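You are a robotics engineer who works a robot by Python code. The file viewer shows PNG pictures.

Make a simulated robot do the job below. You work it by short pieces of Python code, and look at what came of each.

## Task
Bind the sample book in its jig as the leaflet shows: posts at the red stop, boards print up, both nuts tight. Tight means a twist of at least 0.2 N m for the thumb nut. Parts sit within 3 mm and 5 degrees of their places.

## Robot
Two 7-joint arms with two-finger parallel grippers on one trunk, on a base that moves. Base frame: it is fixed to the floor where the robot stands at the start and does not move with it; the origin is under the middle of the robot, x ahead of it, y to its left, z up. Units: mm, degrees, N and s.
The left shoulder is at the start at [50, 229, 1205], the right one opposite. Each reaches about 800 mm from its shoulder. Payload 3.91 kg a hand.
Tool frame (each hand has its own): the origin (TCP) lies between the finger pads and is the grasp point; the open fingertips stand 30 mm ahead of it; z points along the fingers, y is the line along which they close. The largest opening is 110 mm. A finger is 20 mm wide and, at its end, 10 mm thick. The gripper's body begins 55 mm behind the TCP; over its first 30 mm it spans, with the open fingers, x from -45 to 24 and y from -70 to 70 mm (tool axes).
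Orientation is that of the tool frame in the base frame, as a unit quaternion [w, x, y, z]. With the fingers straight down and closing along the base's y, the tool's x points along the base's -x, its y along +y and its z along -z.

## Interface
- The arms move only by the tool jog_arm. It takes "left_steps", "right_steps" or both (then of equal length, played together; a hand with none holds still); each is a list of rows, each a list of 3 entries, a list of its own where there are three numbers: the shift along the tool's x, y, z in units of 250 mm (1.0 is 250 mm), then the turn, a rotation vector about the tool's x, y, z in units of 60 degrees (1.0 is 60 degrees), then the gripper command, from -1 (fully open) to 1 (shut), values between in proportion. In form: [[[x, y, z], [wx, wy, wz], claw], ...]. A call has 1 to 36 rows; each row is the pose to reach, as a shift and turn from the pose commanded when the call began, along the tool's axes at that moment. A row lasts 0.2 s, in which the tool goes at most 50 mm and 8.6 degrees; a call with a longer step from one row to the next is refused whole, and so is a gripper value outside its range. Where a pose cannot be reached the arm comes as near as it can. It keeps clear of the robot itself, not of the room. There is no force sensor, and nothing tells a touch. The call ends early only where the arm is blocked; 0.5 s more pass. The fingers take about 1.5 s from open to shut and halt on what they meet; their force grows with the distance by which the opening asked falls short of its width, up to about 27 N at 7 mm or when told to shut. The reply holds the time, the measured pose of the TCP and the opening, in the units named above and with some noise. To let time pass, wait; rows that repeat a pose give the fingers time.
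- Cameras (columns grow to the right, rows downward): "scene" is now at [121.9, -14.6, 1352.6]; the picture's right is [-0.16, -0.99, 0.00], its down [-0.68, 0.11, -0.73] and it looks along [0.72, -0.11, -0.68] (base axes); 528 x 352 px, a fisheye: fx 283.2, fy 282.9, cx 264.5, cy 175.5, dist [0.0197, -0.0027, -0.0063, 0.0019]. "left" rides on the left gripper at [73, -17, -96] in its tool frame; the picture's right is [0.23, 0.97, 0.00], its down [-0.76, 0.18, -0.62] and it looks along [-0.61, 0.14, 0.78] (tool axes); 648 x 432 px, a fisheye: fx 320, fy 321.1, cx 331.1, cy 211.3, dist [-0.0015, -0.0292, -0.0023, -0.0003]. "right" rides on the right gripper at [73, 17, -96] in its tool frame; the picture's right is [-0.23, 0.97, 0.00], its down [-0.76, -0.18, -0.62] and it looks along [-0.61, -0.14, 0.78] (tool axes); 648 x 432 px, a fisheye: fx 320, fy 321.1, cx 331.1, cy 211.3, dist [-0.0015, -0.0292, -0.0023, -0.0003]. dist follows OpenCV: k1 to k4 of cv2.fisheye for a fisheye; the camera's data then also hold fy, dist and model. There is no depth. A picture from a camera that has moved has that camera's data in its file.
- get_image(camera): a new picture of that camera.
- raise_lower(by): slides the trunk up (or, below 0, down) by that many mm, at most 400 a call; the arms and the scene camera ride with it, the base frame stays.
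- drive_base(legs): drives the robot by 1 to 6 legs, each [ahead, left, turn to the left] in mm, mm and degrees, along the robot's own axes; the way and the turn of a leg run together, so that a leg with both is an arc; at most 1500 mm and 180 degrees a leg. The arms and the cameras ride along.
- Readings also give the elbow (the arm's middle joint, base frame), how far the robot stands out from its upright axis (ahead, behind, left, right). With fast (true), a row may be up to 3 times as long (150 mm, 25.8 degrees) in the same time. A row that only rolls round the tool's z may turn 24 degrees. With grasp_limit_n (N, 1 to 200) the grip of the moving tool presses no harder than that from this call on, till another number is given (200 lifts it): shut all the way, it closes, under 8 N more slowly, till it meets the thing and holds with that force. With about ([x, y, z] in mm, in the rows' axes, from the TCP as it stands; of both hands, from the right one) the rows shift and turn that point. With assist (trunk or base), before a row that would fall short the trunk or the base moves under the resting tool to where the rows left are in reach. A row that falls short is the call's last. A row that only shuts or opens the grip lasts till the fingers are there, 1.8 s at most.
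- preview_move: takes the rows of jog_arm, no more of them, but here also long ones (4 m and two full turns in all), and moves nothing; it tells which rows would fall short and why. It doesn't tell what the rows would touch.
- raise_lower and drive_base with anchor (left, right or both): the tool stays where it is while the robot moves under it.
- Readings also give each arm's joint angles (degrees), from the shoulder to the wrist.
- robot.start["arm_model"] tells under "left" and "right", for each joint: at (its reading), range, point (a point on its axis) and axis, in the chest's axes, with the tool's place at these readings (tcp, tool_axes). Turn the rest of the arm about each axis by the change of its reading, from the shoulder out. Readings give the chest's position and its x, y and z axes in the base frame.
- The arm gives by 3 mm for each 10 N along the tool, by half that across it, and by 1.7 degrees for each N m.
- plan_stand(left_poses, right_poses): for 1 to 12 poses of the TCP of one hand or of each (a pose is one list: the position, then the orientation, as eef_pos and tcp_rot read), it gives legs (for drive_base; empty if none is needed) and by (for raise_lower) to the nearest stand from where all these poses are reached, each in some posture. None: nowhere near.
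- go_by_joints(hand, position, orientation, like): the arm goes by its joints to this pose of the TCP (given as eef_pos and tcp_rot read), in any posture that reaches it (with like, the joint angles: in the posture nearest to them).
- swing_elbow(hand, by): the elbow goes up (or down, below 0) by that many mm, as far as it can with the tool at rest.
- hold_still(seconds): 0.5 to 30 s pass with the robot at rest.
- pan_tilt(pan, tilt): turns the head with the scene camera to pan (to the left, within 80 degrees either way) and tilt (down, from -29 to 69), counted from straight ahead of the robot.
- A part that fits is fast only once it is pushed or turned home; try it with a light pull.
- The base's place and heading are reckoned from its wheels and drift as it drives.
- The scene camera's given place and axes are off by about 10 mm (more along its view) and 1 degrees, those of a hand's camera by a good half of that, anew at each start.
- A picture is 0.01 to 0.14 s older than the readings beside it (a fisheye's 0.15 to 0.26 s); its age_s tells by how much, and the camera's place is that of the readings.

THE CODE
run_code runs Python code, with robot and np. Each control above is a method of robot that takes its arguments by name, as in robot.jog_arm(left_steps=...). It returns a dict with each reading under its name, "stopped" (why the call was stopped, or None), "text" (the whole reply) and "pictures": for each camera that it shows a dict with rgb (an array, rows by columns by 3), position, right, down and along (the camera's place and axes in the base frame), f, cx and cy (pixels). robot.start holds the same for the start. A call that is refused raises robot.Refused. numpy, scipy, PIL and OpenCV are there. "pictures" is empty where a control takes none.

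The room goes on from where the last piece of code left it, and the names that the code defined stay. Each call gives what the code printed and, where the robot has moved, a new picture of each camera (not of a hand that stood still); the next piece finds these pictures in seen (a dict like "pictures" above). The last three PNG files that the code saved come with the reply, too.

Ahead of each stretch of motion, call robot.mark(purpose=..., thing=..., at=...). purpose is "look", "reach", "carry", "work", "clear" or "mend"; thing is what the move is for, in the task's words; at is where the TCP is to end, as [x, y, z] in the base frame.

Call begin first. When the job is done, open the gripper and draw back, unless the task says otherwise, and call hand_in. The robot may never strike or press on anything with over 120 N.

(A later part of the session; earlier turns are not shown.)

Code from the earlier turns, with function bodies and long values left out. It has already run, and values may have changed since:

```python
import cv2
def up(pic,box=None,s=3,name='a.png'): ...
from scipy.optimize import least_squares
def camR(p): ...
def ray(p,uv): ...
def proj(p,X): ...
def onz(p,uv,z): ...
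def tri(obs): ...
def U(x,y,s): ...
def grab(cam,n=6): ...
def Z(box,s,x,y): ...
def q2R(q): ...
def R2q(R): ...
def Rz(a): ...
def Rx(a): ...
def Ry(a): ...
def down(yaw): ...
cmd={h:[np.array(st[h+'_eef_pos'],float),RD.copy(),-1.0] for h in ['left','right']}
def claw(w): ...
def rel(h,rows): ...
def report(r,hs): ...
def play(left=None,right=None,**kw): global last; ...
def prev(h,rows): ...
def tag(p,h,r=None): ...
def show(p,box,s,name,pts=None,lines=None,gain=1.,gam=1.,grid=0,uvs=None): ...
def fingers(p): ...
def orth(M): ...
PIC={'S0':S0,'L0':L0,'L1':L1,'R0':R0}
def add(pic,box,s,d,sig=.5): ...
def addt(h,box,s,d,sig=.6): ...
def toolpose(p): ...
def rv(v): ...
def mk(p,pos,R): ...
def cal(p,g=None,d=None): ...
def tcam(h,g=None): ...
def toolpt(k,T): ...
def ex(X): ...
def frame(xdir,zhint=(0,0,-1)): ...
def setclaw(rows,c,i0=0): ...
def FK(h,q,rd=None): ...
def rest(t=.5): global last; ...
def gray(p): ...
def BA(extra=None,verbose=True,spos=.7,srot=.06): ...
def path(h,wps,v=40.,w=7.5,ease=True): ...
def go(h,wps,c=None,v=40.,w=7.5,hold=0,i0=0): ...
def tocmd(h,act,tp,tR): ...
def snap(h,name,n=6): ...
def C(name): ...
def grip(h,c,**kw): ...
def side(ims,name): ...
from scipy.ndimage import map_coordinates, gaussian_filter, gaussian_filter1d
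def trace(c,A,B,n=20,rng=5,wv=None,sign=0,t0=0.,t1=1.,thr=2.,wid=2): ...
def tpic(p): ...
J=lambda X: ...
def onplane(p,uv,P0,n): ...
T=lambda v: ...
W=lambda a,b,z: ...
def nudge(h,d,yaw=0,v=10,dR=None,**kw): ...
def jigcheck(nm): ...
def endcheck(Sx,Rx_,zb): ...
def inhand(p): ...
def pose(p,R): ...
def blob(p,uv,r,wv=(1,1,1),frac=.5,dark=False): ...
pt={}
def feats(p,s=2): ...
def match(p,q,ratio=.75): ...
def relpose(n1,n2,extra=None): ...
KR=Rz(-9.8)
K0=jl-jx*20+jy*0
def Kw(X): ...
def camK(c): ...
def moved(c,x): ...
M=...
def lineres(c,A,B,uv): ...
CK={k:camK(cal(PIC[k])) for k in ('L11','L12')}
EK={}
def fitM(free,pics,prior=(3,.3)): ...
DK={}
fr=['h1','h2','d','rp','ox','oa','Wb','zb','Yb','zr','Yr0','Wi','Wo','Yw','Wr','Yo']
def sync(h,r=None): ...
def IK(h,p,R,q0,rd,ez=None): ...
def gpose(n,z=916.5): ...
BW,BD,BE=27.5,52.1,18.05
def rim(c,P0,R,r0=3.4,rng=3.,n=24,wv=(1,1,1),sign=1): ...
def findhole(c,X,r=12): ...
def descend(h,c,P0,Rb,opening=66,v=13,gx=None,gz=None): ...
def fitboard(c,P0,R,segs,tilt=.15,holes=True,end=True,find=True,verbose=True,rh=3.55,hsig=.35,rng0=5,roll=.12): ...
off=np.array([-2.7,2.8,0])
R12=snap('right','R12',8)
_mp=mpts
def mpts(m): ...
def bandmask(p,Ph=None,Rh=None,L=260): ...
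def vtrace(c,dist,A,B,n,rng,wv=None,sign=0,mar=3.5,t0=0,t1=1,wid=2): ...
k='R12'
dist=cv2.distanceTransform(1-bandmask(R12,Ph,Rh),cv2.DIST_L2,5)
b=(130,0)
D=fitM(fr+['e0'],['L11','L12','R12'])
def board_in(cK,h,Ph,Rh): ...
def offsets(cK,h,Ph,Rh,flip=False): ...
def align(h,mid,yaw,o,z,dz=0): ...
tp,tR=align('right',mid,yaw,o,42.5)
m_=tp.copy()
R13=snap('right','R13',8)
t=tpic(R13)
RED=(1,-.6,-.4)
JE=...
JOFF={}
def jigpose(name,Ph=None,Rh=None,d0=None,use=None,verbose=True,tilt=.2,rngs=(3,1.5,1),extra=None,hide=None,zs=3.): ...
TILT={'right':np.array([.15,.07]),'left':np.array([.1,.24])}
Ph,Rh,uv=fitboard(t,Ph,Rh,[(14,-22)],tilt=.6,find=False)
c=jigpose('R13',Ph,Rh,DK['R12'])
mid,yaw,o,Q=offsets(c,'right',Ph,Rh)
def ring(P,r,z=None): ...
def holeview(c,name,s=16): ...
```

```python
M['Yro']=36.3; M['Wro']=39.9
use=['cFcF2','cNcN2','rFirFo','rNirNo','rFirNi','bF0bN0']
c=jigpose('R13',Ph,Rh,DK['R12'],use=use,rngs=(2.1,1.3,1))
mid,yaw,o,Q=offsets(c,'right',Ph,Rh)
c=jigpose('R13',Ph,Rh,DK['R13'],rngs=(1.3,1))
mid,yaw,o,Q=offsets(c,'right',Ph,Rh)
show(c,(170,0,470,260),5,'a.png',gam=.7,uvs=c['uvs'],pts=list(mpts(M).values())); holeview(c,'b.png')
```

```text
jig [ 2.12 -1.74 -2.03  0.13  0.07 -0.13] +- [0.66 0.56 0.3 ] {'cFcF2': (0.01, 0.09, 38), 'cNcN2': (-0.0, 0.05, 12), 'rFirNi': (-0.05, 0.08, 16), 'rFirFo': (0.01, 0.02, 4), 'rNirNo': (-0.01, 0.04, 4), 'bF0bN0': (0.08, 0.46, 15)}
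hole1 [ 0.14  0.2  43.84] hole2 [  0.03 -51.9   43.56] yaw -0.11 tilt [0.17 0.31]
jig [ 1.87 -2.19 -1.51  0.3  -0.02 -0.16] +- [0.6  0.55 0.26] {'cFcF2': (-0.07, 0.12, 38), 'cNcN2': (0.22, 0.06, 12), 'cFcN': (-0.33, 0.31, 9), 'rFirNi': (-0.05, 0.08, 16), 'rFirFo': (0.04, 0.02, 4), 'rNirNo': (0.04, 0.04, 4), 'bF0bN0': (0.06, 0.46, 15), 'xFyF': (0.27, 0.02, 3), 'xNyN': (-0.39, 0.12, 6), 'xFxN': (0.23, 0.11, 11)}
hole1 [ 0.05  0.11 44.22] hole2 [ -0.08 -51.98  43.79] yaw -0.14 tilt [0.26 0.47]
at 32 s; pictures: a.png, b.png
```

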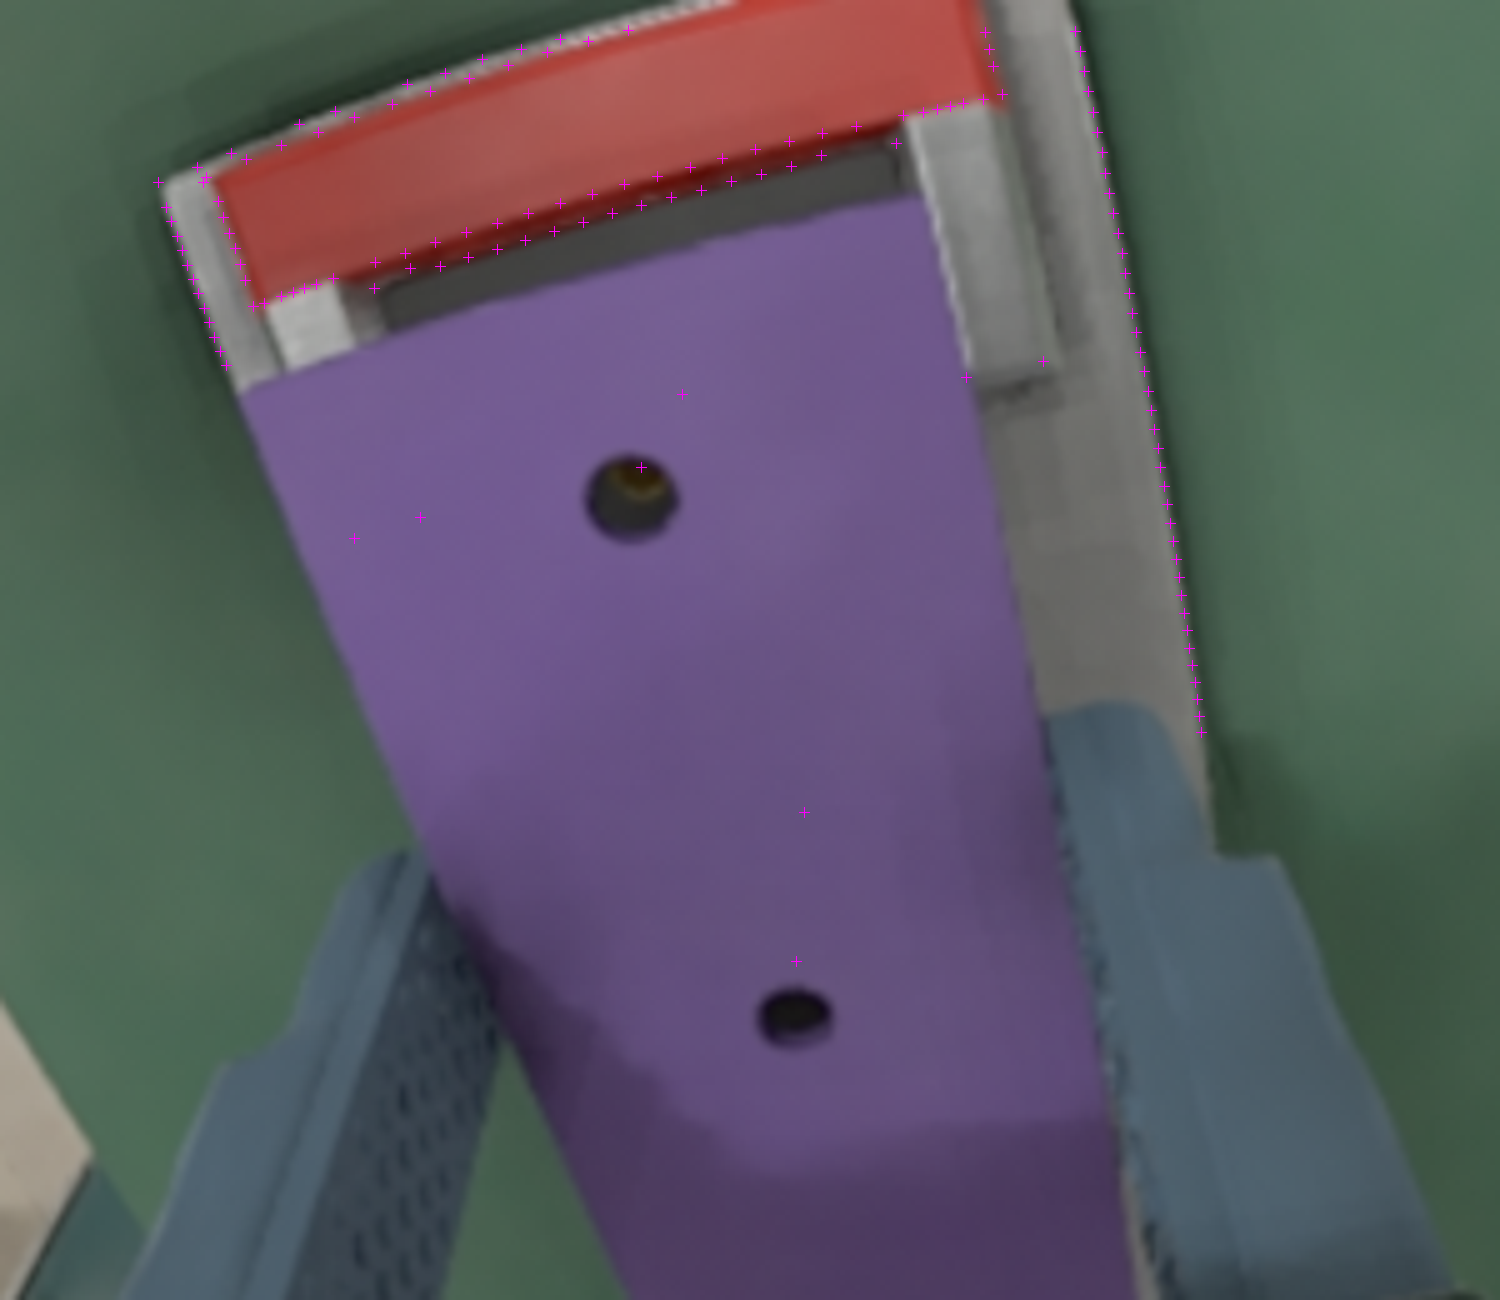

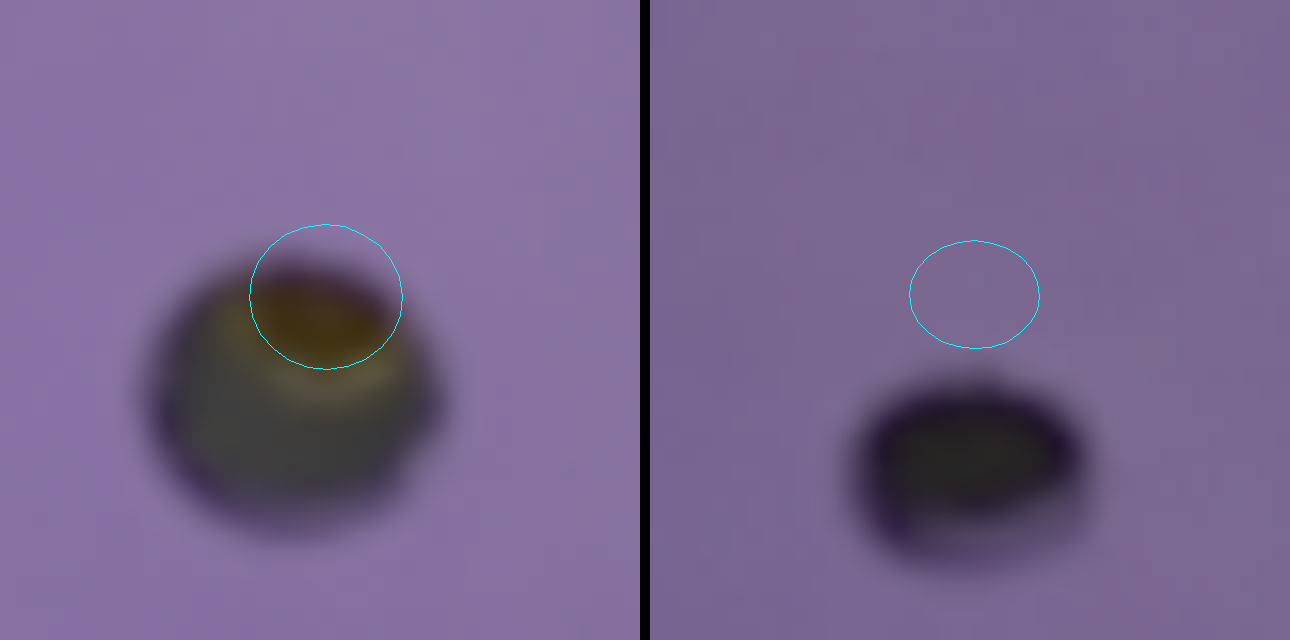

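```python
HOV=[cmd['right'][0].copy(),cmd['right'][1].copy(),DK['R13'].copy()]
USE6=use
tp,tR=align('right',mid,yaw,o,31)
r=play(right=go('right',[(tp,tR)],v=5))
R14=snap('right','R14',6); t=tpic(R14)
c=jigpose('R14',Ph,Rh,DK['R13'],use=USE6,rngs=(2.1,1.3,1))
mid,yaw,o,Q=offsets(c,'right',Ph,Rh)
show(c,(170,0,470,260),4,'a.png',gam=.7,uvs=c['uvs']); holeview(c,'b.png')
```

```text
right pos [541.7 -28.2 963.6] err [0.29 0.72 7.3 ] rot err [-0.01 -0.16 -0.19] w 53.9 q [67.0, 26.0, -69.9, 94.6, -110.1, 100.8, 10.6]
t 33.0 stopped None chest [81.9, -159.3, 1209.8] base [80.9, -159.4, 27.2]
jig [ 0.69 -0.55 -2.76  0.13  0.06 -0.16] +- [0.64 0.53 0.28] {'cFcF2': (-0.0, 0.06, 40), 'cNcN2': (0.03, 0.09, 12), 'rFirNi': (0.01, 0.08, 16), 'rFirFo': (0.11, 0.05, 4), 'rNirNo': (-0.11, 0.04, 4), 'bF0bN0': (0.07, 0.37, 15)}
hole1 [-0.96  1.66 36.59] hole2 [ -1.05 -50.44  36.34] yaw -0.10 tilt [0.24 0.27]
at 33 s; pictures: scene, right, a.png, b.png
```

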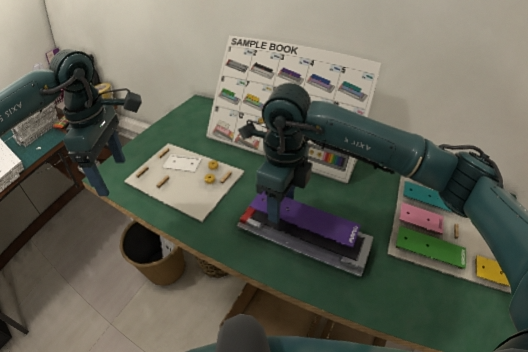

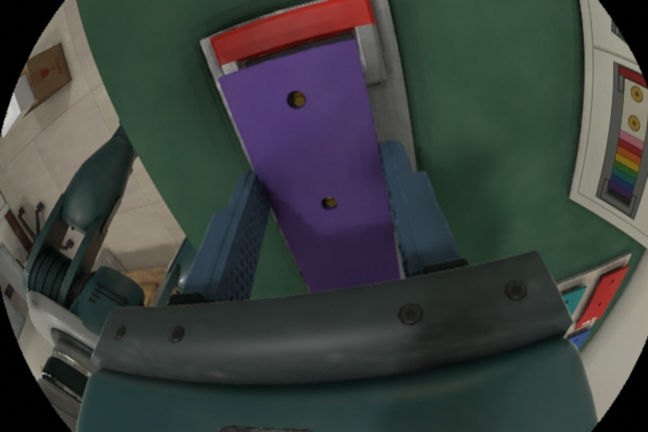

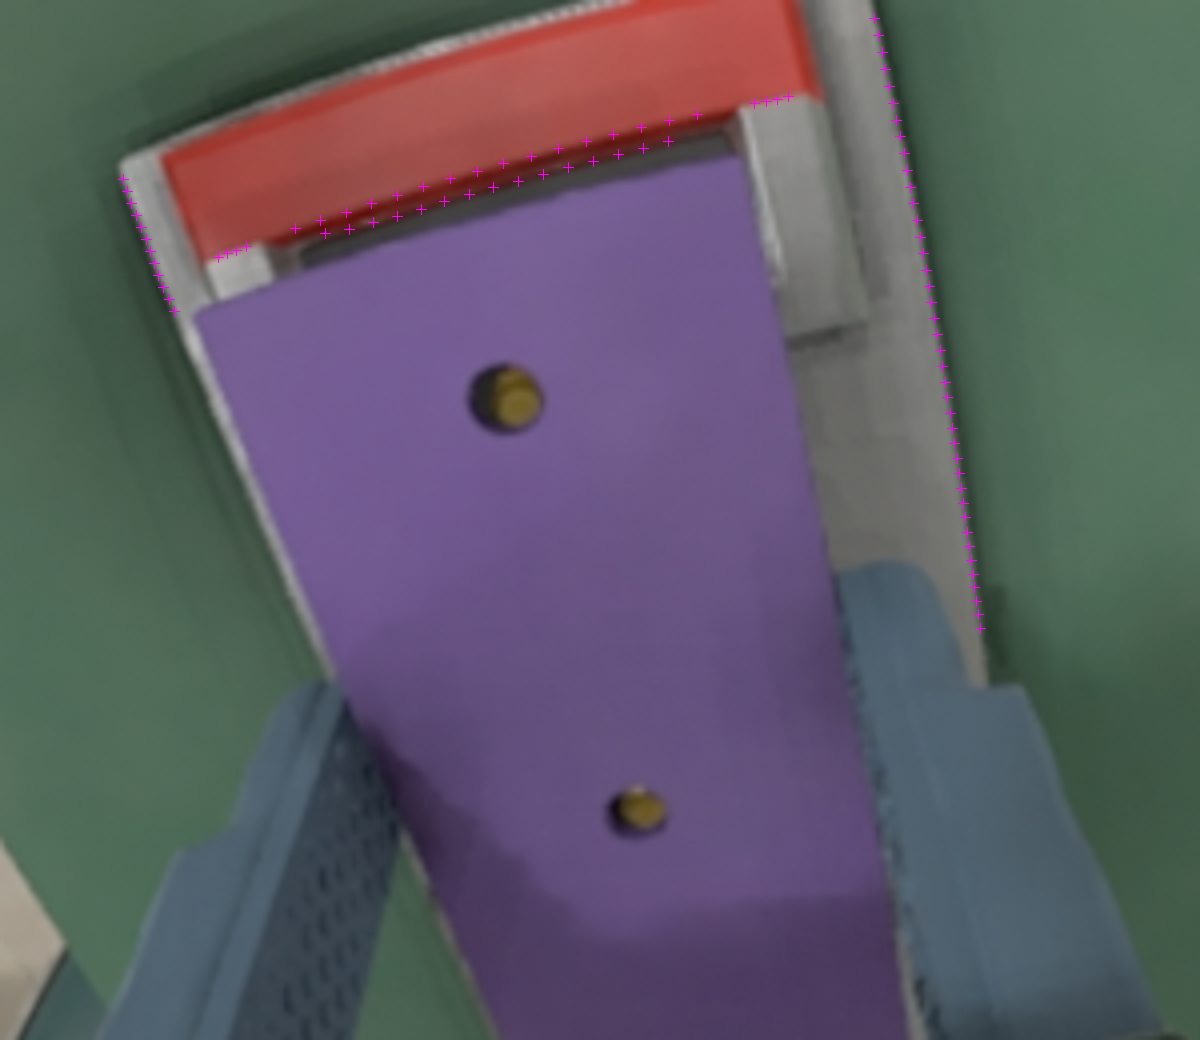

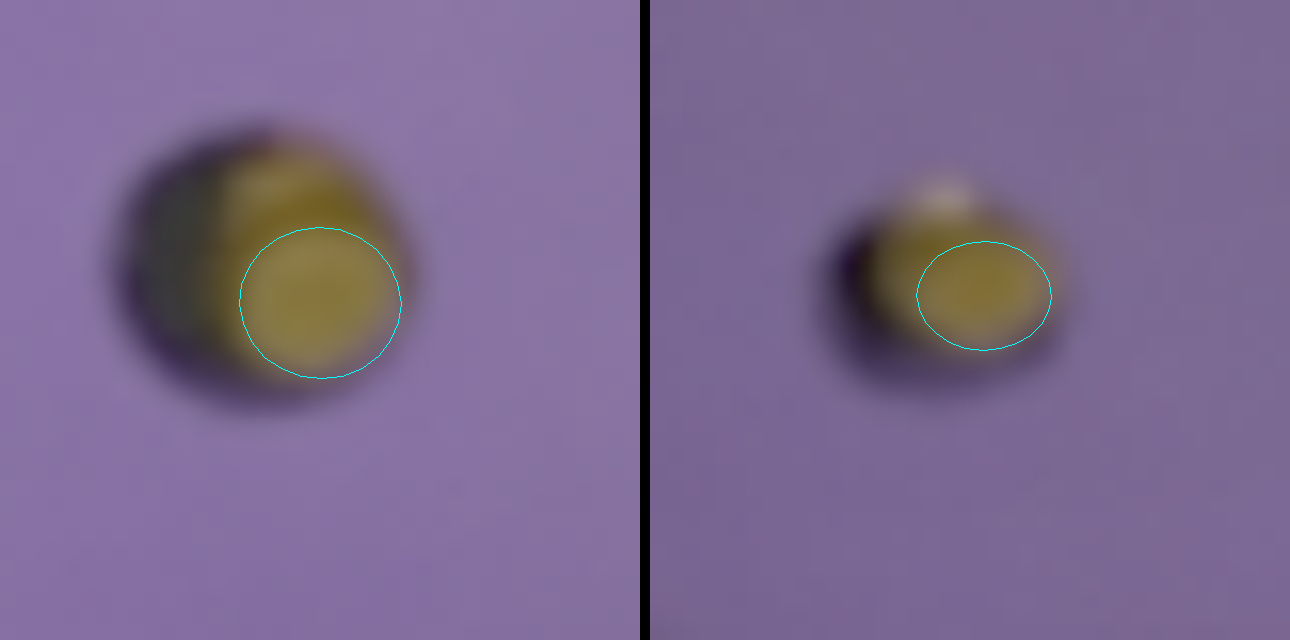

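```python
robot.mark(purpose='mend',thing='purple board',at=[541,-30,962])
r=nudge('right',KR@[1.0,-1.45,0]+[0,0,5.5],.1)
R15=snap('right','R15',6); t=tpic(R15)
Ph2,Rh2,uv=fitboard(t,Ph,Rh,[(14,-22)],tilt=.6,find=False,holes=False)
c=jigpose('R15',Ph,Rh,DK['R14'],use=USE6,rngs=(2.1,1.3,1))
mid,yaw,o,Q=offsets(c,'right',Ph,Rh)
holeview(c,'b.png')
```

```text
right pos [541.6 -27.8 964. ] err [-0.54  2.72  2.2 ] rot err [ 0.    0.   -0.29] w 53.9 q [67.1, 26.2, -69.8, 94.7, -109.8, 100.8, 10.5]
t 33.7 stopped None chest [83.2, -159.3, 1208.8] base [81.0, -159.3, 27.2]
board [38.7  -0.99 22.56] yaw -0.38 z [0.63 0.14] rh 3.55 [(-0.0, 0.06, 12), (0.04, 0.27, 12), (0.0, 0.1, 14)]
jig [ 1.7  -0.7  -2.96  0.04  0.07 -0.17] +- [0.64 0.52 0.29] {'cFcF2': (-0.02, 0.09, 39), 'cNcN2': (0.09, 0.21, 17), 'rFirNi': (-0.05, 0.07, 16), 'rFirFo': (0.21, 0.05, 4), 'rNirNo': (-0.11, 0.05, 4), 'bF0bN0': (0.16, 0.4, 15)}
hole1 [-0.25  1.71 36.86] hole2 [ -0.36 -50.39  36.68] yaw -0.12 tilt [-0.03  0.2 ]
at 34 s; pictures: scene, b.png
```

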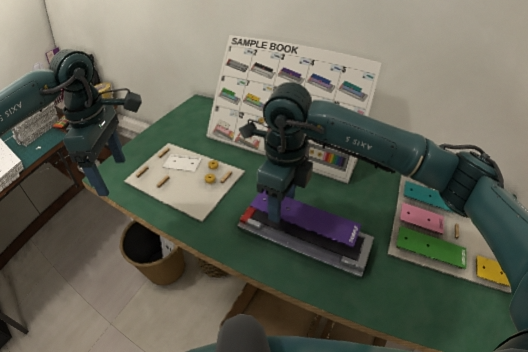

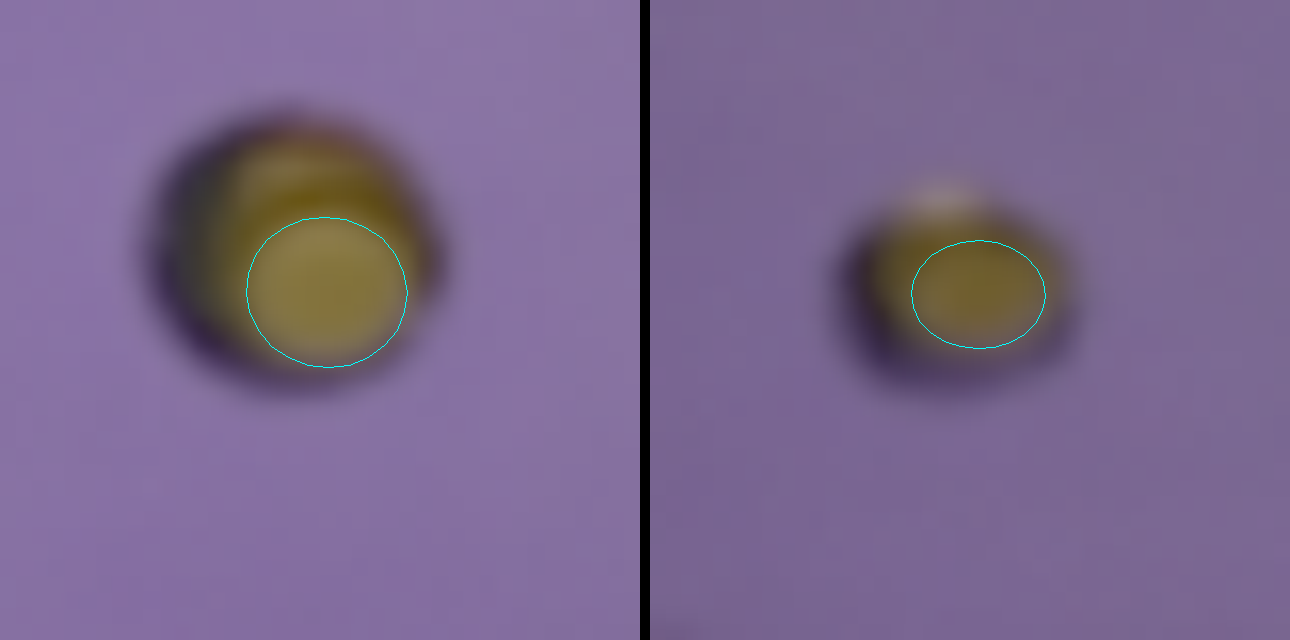

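```python
r=nudge('right',[0,0,2.6])
R16=snap('right','R16',6); t=tpic(R16)
c=jigpose('R16',Ph,Rh,DK['R13'],use=USE6,rngs=(2.1,1.3,1))
mid,yaw,o,Q=offsets(c,'right',Ph,Rh)
holeview(c,'b.png')
for k in ['R12','R13','R14','R15','R16']:
    p=PIC[k]; cc=moved(CK[k],DK[k]); _,_,o_,Qt=board_in(cc,'right',Ph,Rh)
    print(k,'true-cmd',o_-KR.T@(p['cp']-K0),'true-read',o_-KR.T@(p['tp']-K0),p['q'])
```

```text
right pos [542.1 -30.3 964.2] err [-0.04  0.22 -0.2 ] rot err [ 0.    0.   -0.29] w 53.9 q [67.1, 26.4, -69.7, 94.9, -109.8, 100.9, 10.6]
t 34.3 stopped None chest [83.5, -159.2, 1209.0] base [81.0, -159.4, 27.2]
jig [ 1.37  0.76 -3.37  0.06  0.07 -0.06] +- [0.64 0.5  0.3 ] {'cFcF2': (-0.02, 0.1, 37), 'cNcN2': (-0.04, 0.17, 44), 'rFirNi': (-0.08, 0.09, 16), 'rFirFo': (0.14, 0.03, 4), 'rNirNo': (-0.07, 0.05, 4), 'bF0bN0': (0.2, 0.26, 14)}
hole1 [ 0.57  0.77 36.61] hole2 [  0.46 -51.33  36.44] yaw -0.12 tilt [0.12 0.19]
R12 true-cmd [ 1.6  -0.9  -2.49] true-read [ 1.91 -1.85 -2.89] [67.9, 32.2, -67.7, 95.1, -108.0, 101.4, 4.6]
R13 true-cmd [ 1.56 -1.08 -1.1 ] true-read [ 1.7  -1.63 -1.9 ] [67.5, 26.2, -69.4, 95.2, -109.4, 101.6, 11.0]
R14 true-cmd [0.54 0.49 4.41] true-read [ 0.37 -0.26 -2.9 ] [67.0, 26.0, -69.9, 94.6, -110.1, 100.8, 10.6]
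R15 true-cmd [ 0.36  2.03 -0.78] true-read [ 1.36 -0.56 -2.98] [67.1, 26.2, -69.8, 94.7, -109.8, 100.8, 10.5]
R16 true-cmd [ 1.11  1.09 -3.62] true-read [ 1.19  0.89 -3.42] [67.1, 26.4, -69.7, 94.9, -109.8, 100.9, 10.6]
at 34 s; pictures: scene, b.png
```

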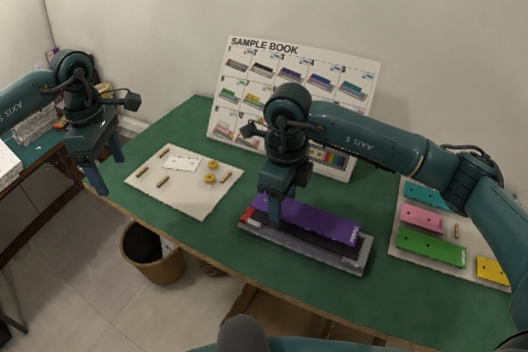

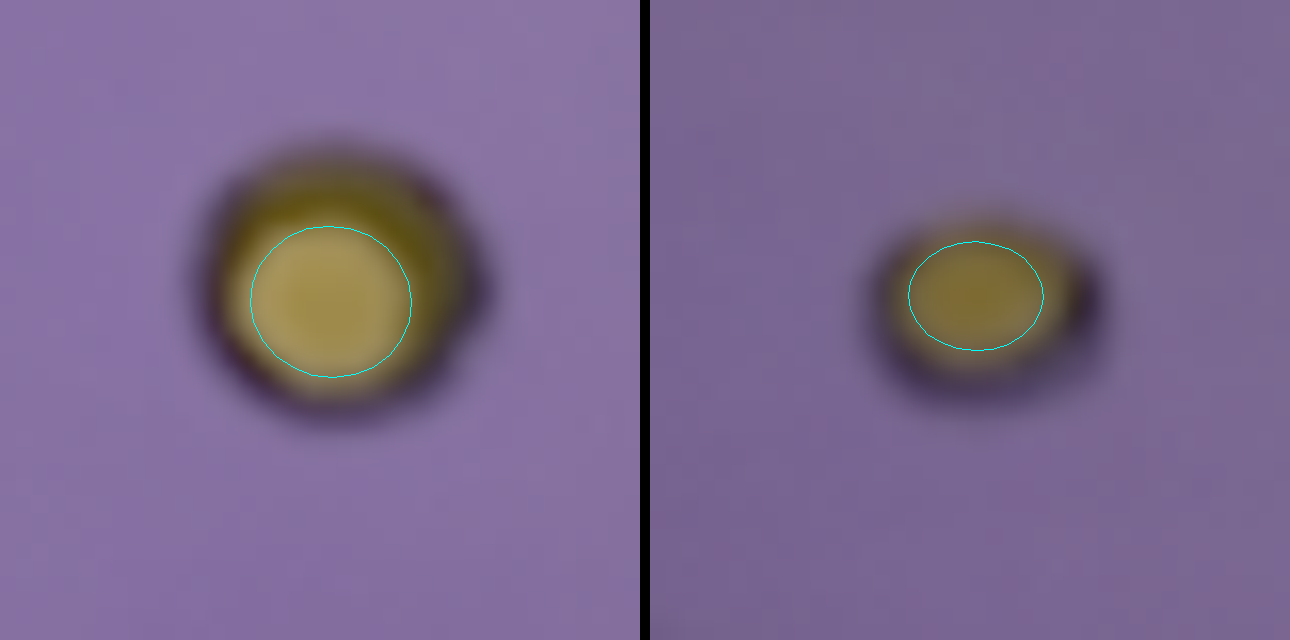

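```python
robot.mark(purpose='carry',thing='purple board',at=[542,-31,932])
r=nudge('right',KR@[0,-.6,0]+[0,0,-9],v=6)
R17=snap('right','R17',6)
c=jigpose('R17',Ph,Rh,DK['R16'],use=USE6,rngs=(2.1,1.3,1))
mid,yaw,o,Q=offsets(c,'right',Ph,Rh)
show(c,(170,0,470,260),4,'a.png',gam=.7,uvs=c['uvs'])
```

```text
right pos [541.7 -31.4 955.6] err [-0.34 -0.29  0.2 ] rot err [ 0.    0.   -0.29] w 53.9 q [66.3, 26.7, -70.2, 95.1, -110.5, 100.0, 10.5]
t 35.2 stopped None chest [83.6, -159.2, 1209.0] base [81.0, -159.4, 27.2]
jig [ 1.64  1.51 -1.91  0.01  0.07 -0.14] +- [0.61 0.48 0.29] {'cFcF2': (-0.01, 0.12, 37), 'cNcN2': (-0.02, 0.17, 43), 'rFirNi': (-0.16, 0.08, 16), 'rFirFo': (0.25, 0.05, 4), 'rNirNo': (-0.18, 0.04, 4), 'bF0bN0': (0.45, 0.38, 14)}
hole1 [ 0.53  0.31 29.52] hole2 [  0.39 -51.79  29.37] yaw -0.16 tilt [0.09 0.16]
at 35 s; pictures: scene, right, a.png
```

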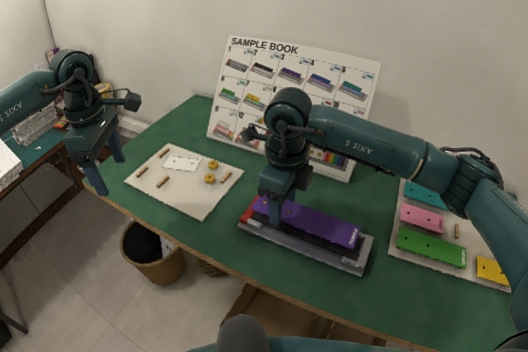

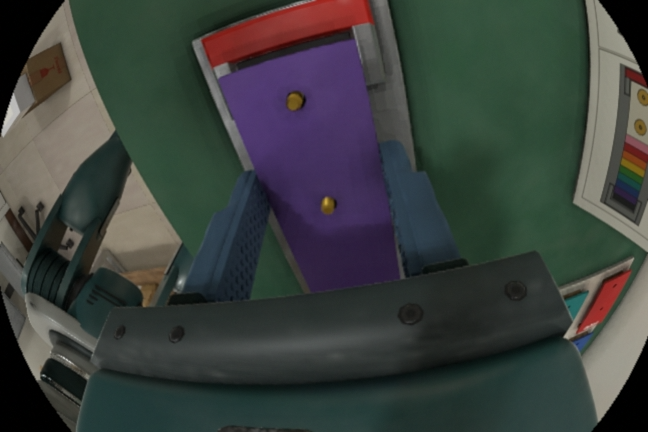

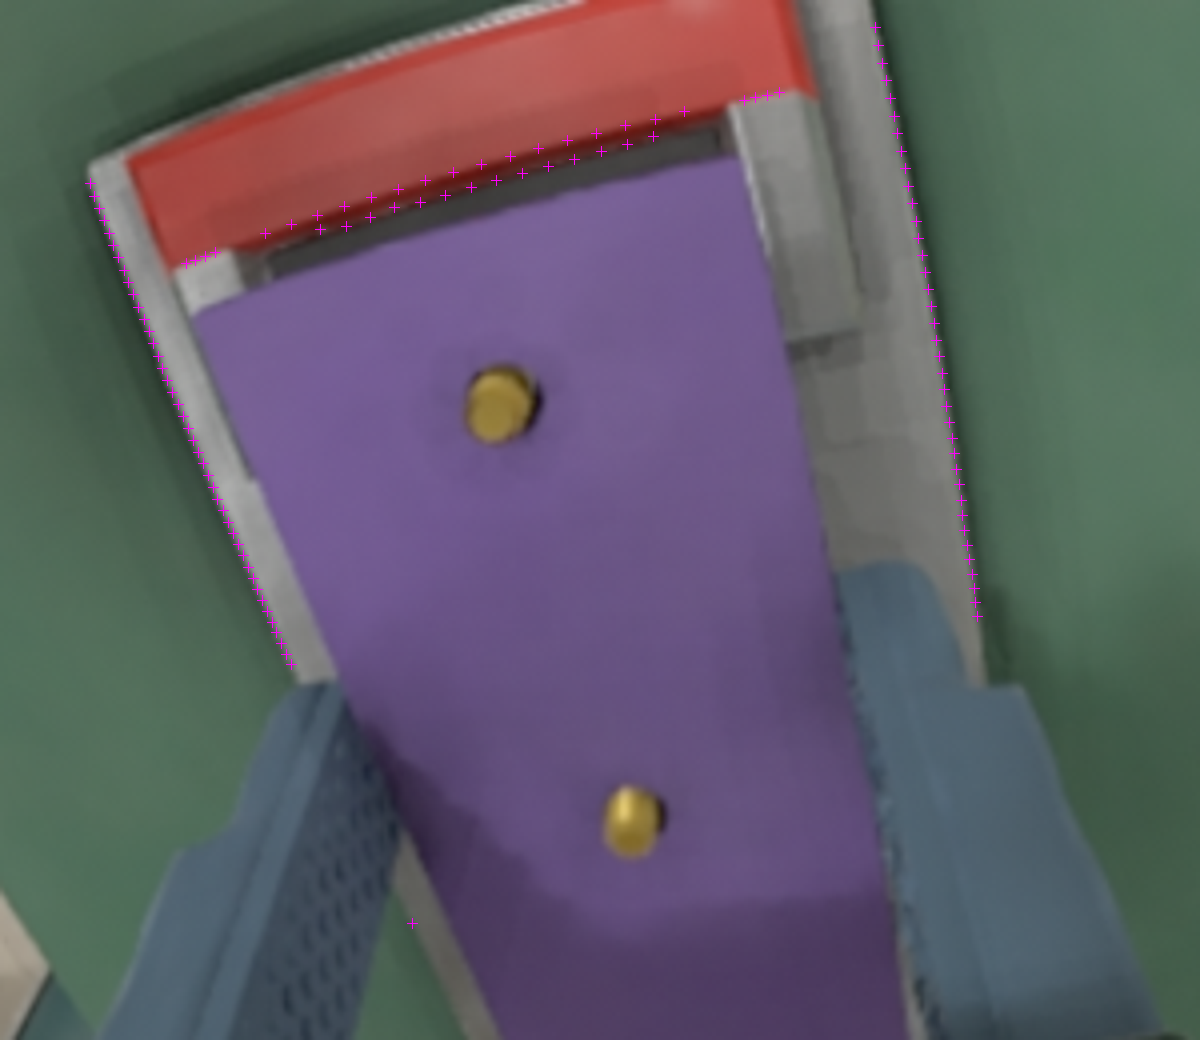

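```python
r=nudge('right',KR@[-.4,-.2,0]+[0,0,-23.8],v=10)
R18=snap('right','R18',6)
c=jigpose('R18',Ph,Rh,DK['R17'],use=USE6[:2]+['rFirFo','rNirNo'],rngs=(2.1,1.3,1))
mid,yaw,o,Q=offsets(c,'right',Ph,Rh)
robot.mark(purpose='clear',thing='purple board',at=(cmd['right'][0]+[0,0,50]).tolist())
r=grip('right',claw(66))
R19=snap('right','R19',6)
c=jigpose('R19',Ph,Rh,DK['R18'],use=USE6[:2]+['rFirFo','rNirNo'],rngs=(2.1,1.3,1))
Pk,Rk,uv=fitboard(c,(0,0,2.5),frame((0,1,0)),[(-12,-22),(-62,-80)],holes=False,find=False,tilt=.3)
show(c,(150,0,480,310),4,'a.png',gam=.7,uvs=np.vstack([c['uvs'],uv]),pts=[(0,0,35.2),(0,-52,35)])
S10=snap('scene','S10',8); show(S10,(225,170,385,290),9,'b.png',gam=.7)
```

```text
right pos [541.8 -31.1 933.1] err [0.19 0.14 1.5 ] rot err [ 0.    0.   -0.13] w 53.9 q [64.4, 26.7, -71.6, 93.9, -112.3, 97.3, 9.5]
t 36.3 stopped None chest [83.4, -159.2, 1209.1] base [81.0, -159.4, 27.2]
jig [ 1.53  0.19 -2.2  -0.02  0.08 -0.19] +- [0.54 0.4  0.26] {'cFcF2': (-0.01, 0.11, 33), 'cNcN2': (0.0, 0.22, 41), 'rFirFo': (0.03, 0.03, 4), 'rNirNo': (0.05, 0.04, 4)}
hole1 [ 0.3  -0.68  6.87] hole2 [  0.26 -52.78   6.6 ] yaw -0.04 tilt [0.08 0.3 ]
right pos [542.4 -30.9 932.4] err [0.79 0.34 0.8 ] rot err [ 0.01  0.16 -0.13] w 65.9 q [64.3, 26.8, -71.6, 93.9, -112.4, 97.2, 9.5]
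t 36.9 stopped None chest [83.6, -159.1, 1209.0] base [81.0, -159.4, 27.2]
jig [ 1.21 -0.31 -2.44  0.03  0.08 -0.12] +- [0.54 0.37 0.25] {'cFcF2': (-0.03, 0.07, 26), 'cNcN2': (-0.0, 0.18, 44), 'rFirFo': (0.04, 0.02, 4), 'rNirNo': (0.05, 0.04, 4)}
board [-1.23 -0.8   2.22] yaw 89.90 z [0.   0.02] rh 3.55 [(-0.0, 0.03, 3), (0.0, 0.04, 6), (0.02, 0.07, 3), (-0.0, 0.14, 6), (-0.0, 0.03, 14)]
at 37 s; pictures: scene, right, a.png, b.png
```

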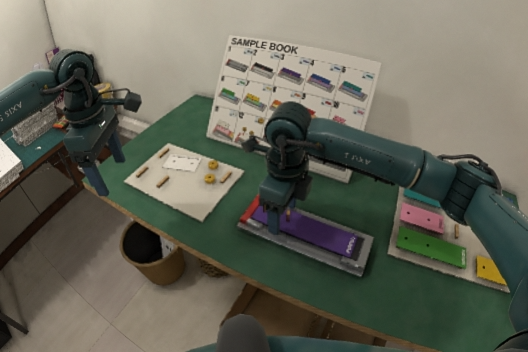

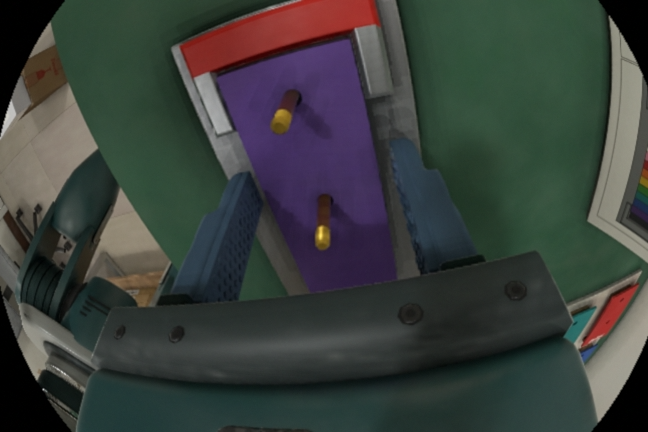

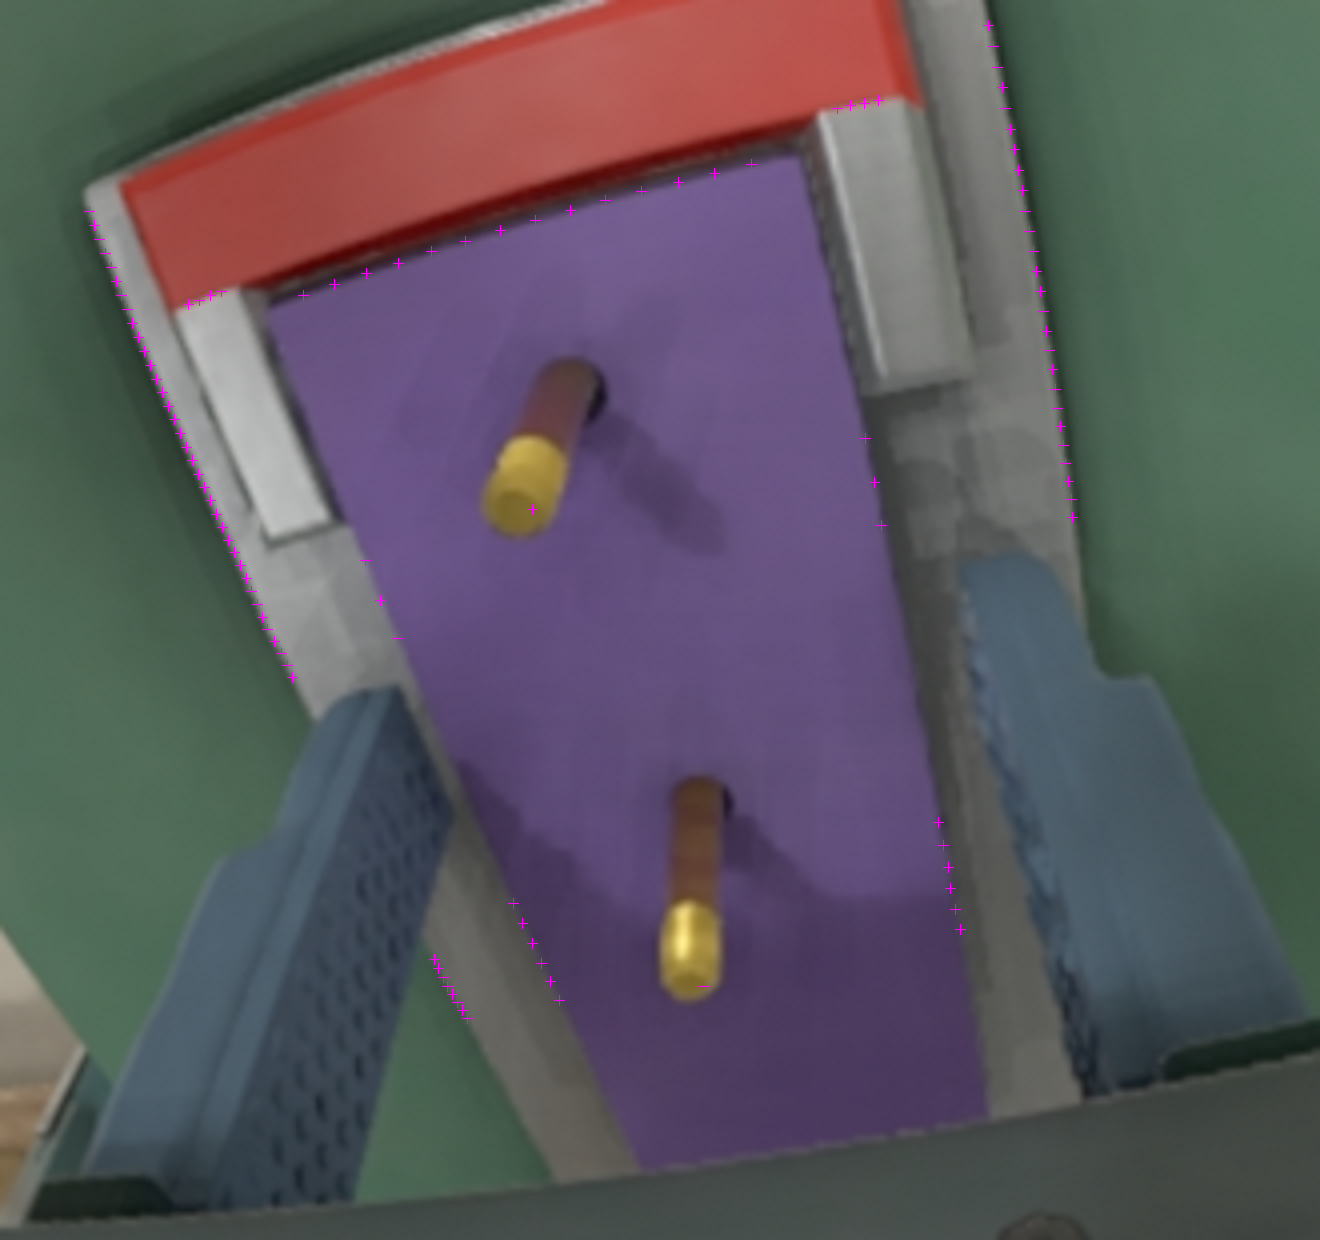

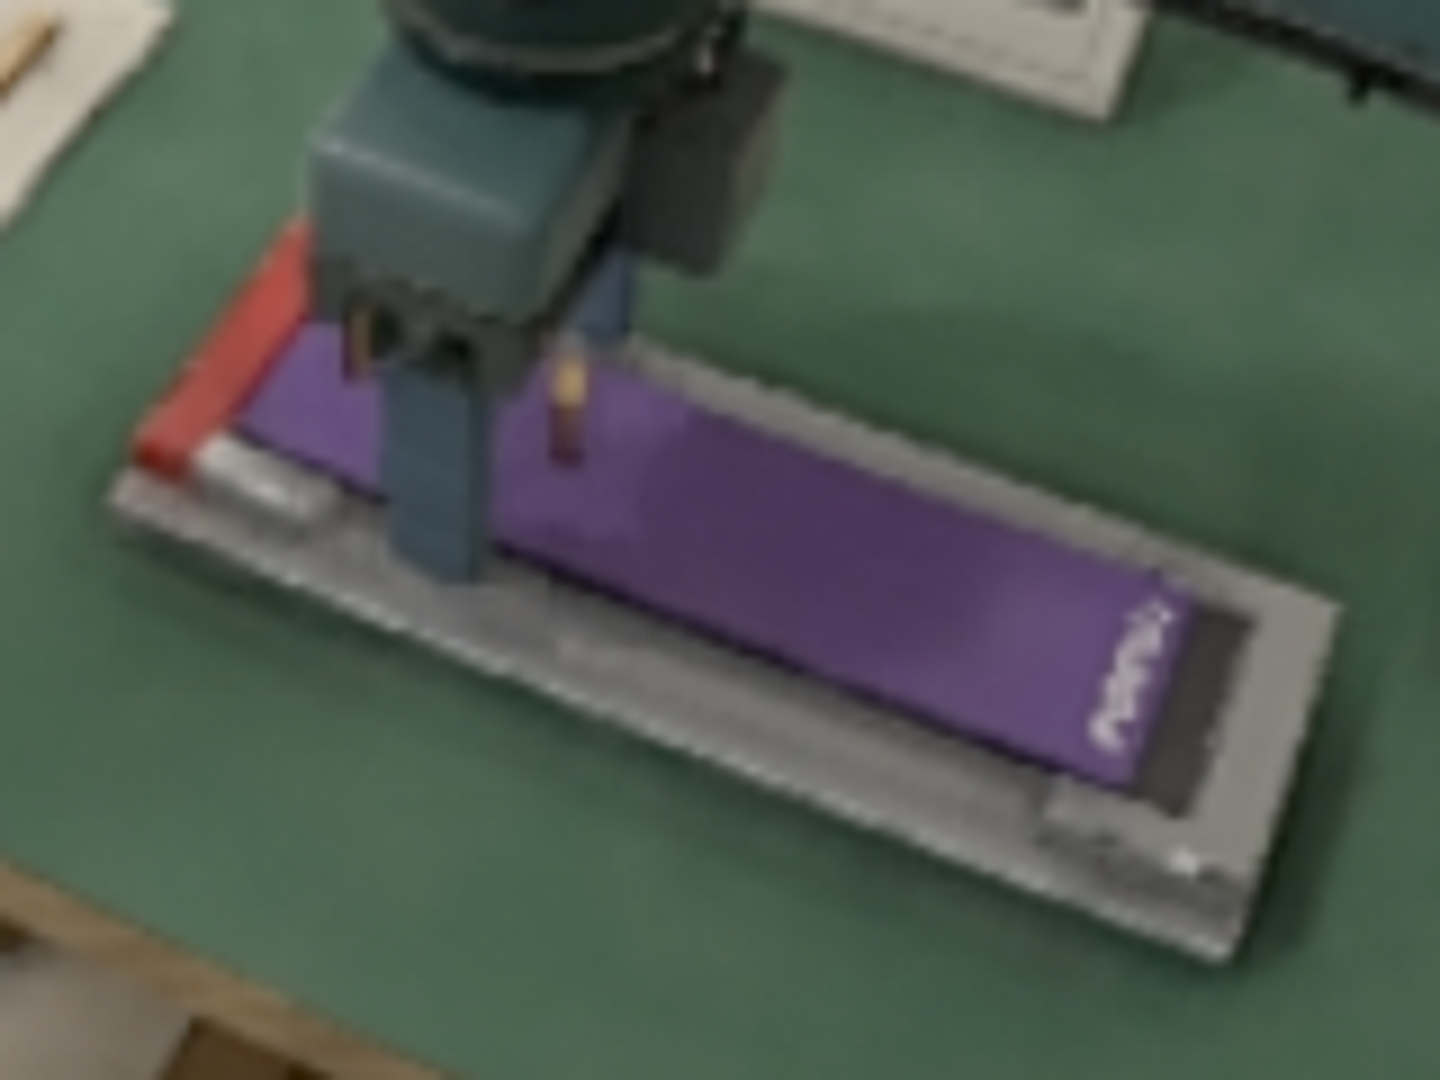

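```python
PS=dict(r=2.95,rt=2.05,ch=1.0,L=8.5)
def posthull(c,x,y,h):
    a=np.linspace(0,2*np.pi,48,endpoint=False); circ=lambda r,z:np.stack([x+r*np.cos(a),y+r*np.sin(a),np.full_like(a,z)],1)
    V=np.vstack([circ(PS['rt'],h),circ(PS['r'],h-PS['ch']),circ(PS['r'],h-PS['L'])]); U_=proj(c,V)
    return cv2.convexHull((U_*64).astype(np.float32))[:,0,:].astype(float)/64
def polydist(H,uv):
    A=H; B=np.roll(H,-1,0); d=B-A; n=np.stack([d[:,1],-d[:,0]],1); n/=np.linalg.norm(n,axis=1)[:,None]+1e-12
    if ((H.mean(0)-A)*n).sum(1).mean()>0: n=-n
    return ((uv[:,None,:]-A[None])*n[None]).sum(2).max(1)
def fitpost(c,xy,h,rngs=(4,2.5,1.5)):
    xy=np.array(xy,float); im=c['rgbf']
    for rng in rngs:
        H=posthull(c,*xy,h); top=proj(c,np.array([*xy,h])); ax=proj(c,np.array([*xy,h-PS['L']]))-top; La=np.linalg.norm(ax); ax/=La
        Hc=np.vstack([H,H[:1]]); s=np.concatenate([[0],np.cumsum(np.linalg.norm(np.diff(Hc,axis=0),axis=1))]); ss=np.linspace(0,s[-1],60,endpoint=False)
        Q=np.stack([np.interp(ss,s,Hc[:,k]) for k in (0,1)],1); Tg=np.roll(Q,-1,0)-np.roll(Q,1,0); N=np.stack([Tg[:,1],-Tg[:,0]],1); N/=np.linalg.norm(N,axis=1)[:,None]
        if ((Q-H.mean(0))*N).sum(1).mean()<0: N=-N
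        E=[]
        for q,n in zip(Q,N):
            if (q-top)@ax>max(La*.8,2): continue
            t_=np.arange(-rng-2,rng+2.01,.25); g=q+t_[:,None]*n
            pr=np.stack([map_coordinates(im[...,k],[g[:,1],g[:,0]],order=1) for k in range(3)],1)
            bg=pr[-3:].mean(0); dcol=np.linalg.norm(pr-bg,axis=1); m=-gaussian_filter1d(np.minimum(dcol,90),2.5,order=1)*4
            m2=m.copy(); m2[:8]=-1e9; m2[-8:]=-1e9; i=int(np.argmax(m2))
            if m[i]<3 or m[i]<m[i-1] or m[i]<m[i+1]: continue
            m=np.linalg.norm(gaussian_filter1d(pr,2.5,axis=0,order=1),axis=1); j=i-4+int(np.argmax(m[i-4:i+5]))
            E.append(q+t_[j]*n)
        E=np.array(E)
        s=least_squares(lambda v:np.append((polydist(posthull(c,v[0],v[1],h),E)-v[2])/.3,v[2]/.3),[*xy,0],loss='cauchy',diff_step=None,x_scale=1,jac=lambda v,f=None:np.stack([(np.append((polydist(posthull(c,*(v+d)[:2],h),E)-(v+d)[2])/.3,(v+d)[2]/.3)-np.append((polydist(posthull(c,*(v-d)[:2],h),E)-(v-d)[2])/.3,(v-d)[2]/.3))/.1 for d in np.eye(3)*.05],1))
        xy=s.x[:2]
    return xy,s.x[2],E,np.median(np.abs(s.fun))*.3
def posts(c,guess,name='b.png',s=14):
    out=[];ims=[]
    for g,h in zip(guess,(M['h1'],M['h2'])):
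        xy,dl,E,rms=fitpost(c,g,h); out.append(xy); u=proj(c,np.array([*xy,h-3]))
        print('post',xy,'grow %.2f res %.2f n %d'%(dl,rms,len(E)))
        ims.append(show(c,(u[0]-22,u[1]-24,u[0]+22,u[1]+20),s,None,gam=.7,uvs=E,lines=[ring(np.array([*xy,h]),2.0)]))
    if name: side(ims,name)
    return np.array(out)
M['h1']=35.1; M['h2']=35.1
for k in ['L11','L12','R18']:
    print(k); posts(moved(CK[k],DK[k]),[(0,0),(0,-52)],'a.png' if k=='R18' else 'c.png')
PO=posts(c,[(-1,0),(-1,-52)])
```

```text
L11
post [-0.23 -0.04] grow -0.09 res 0.19 n 36
post [  0.11 -52.31] grow -0.05 res 0.23 n 35
L12
post [ 0.05 -0.39] grow -0.10 res 0.13 n 35
post [  0.27 -52.08] grow -0.02 res 0.21 n 33
R18
post [0.01 0.3 ] grow -0.21 res 0.11 n 34
post [ -0.08 -51.4 ] grow 0.00 res 0.12 n 37
post [-1.27  0.38] grow -0.26 res 0.03 n 35
post [ -1.36 -51.23] grow 0.01 res 0.20 n 37
at 37 s; pictures: c.png, a.png, b.png
```

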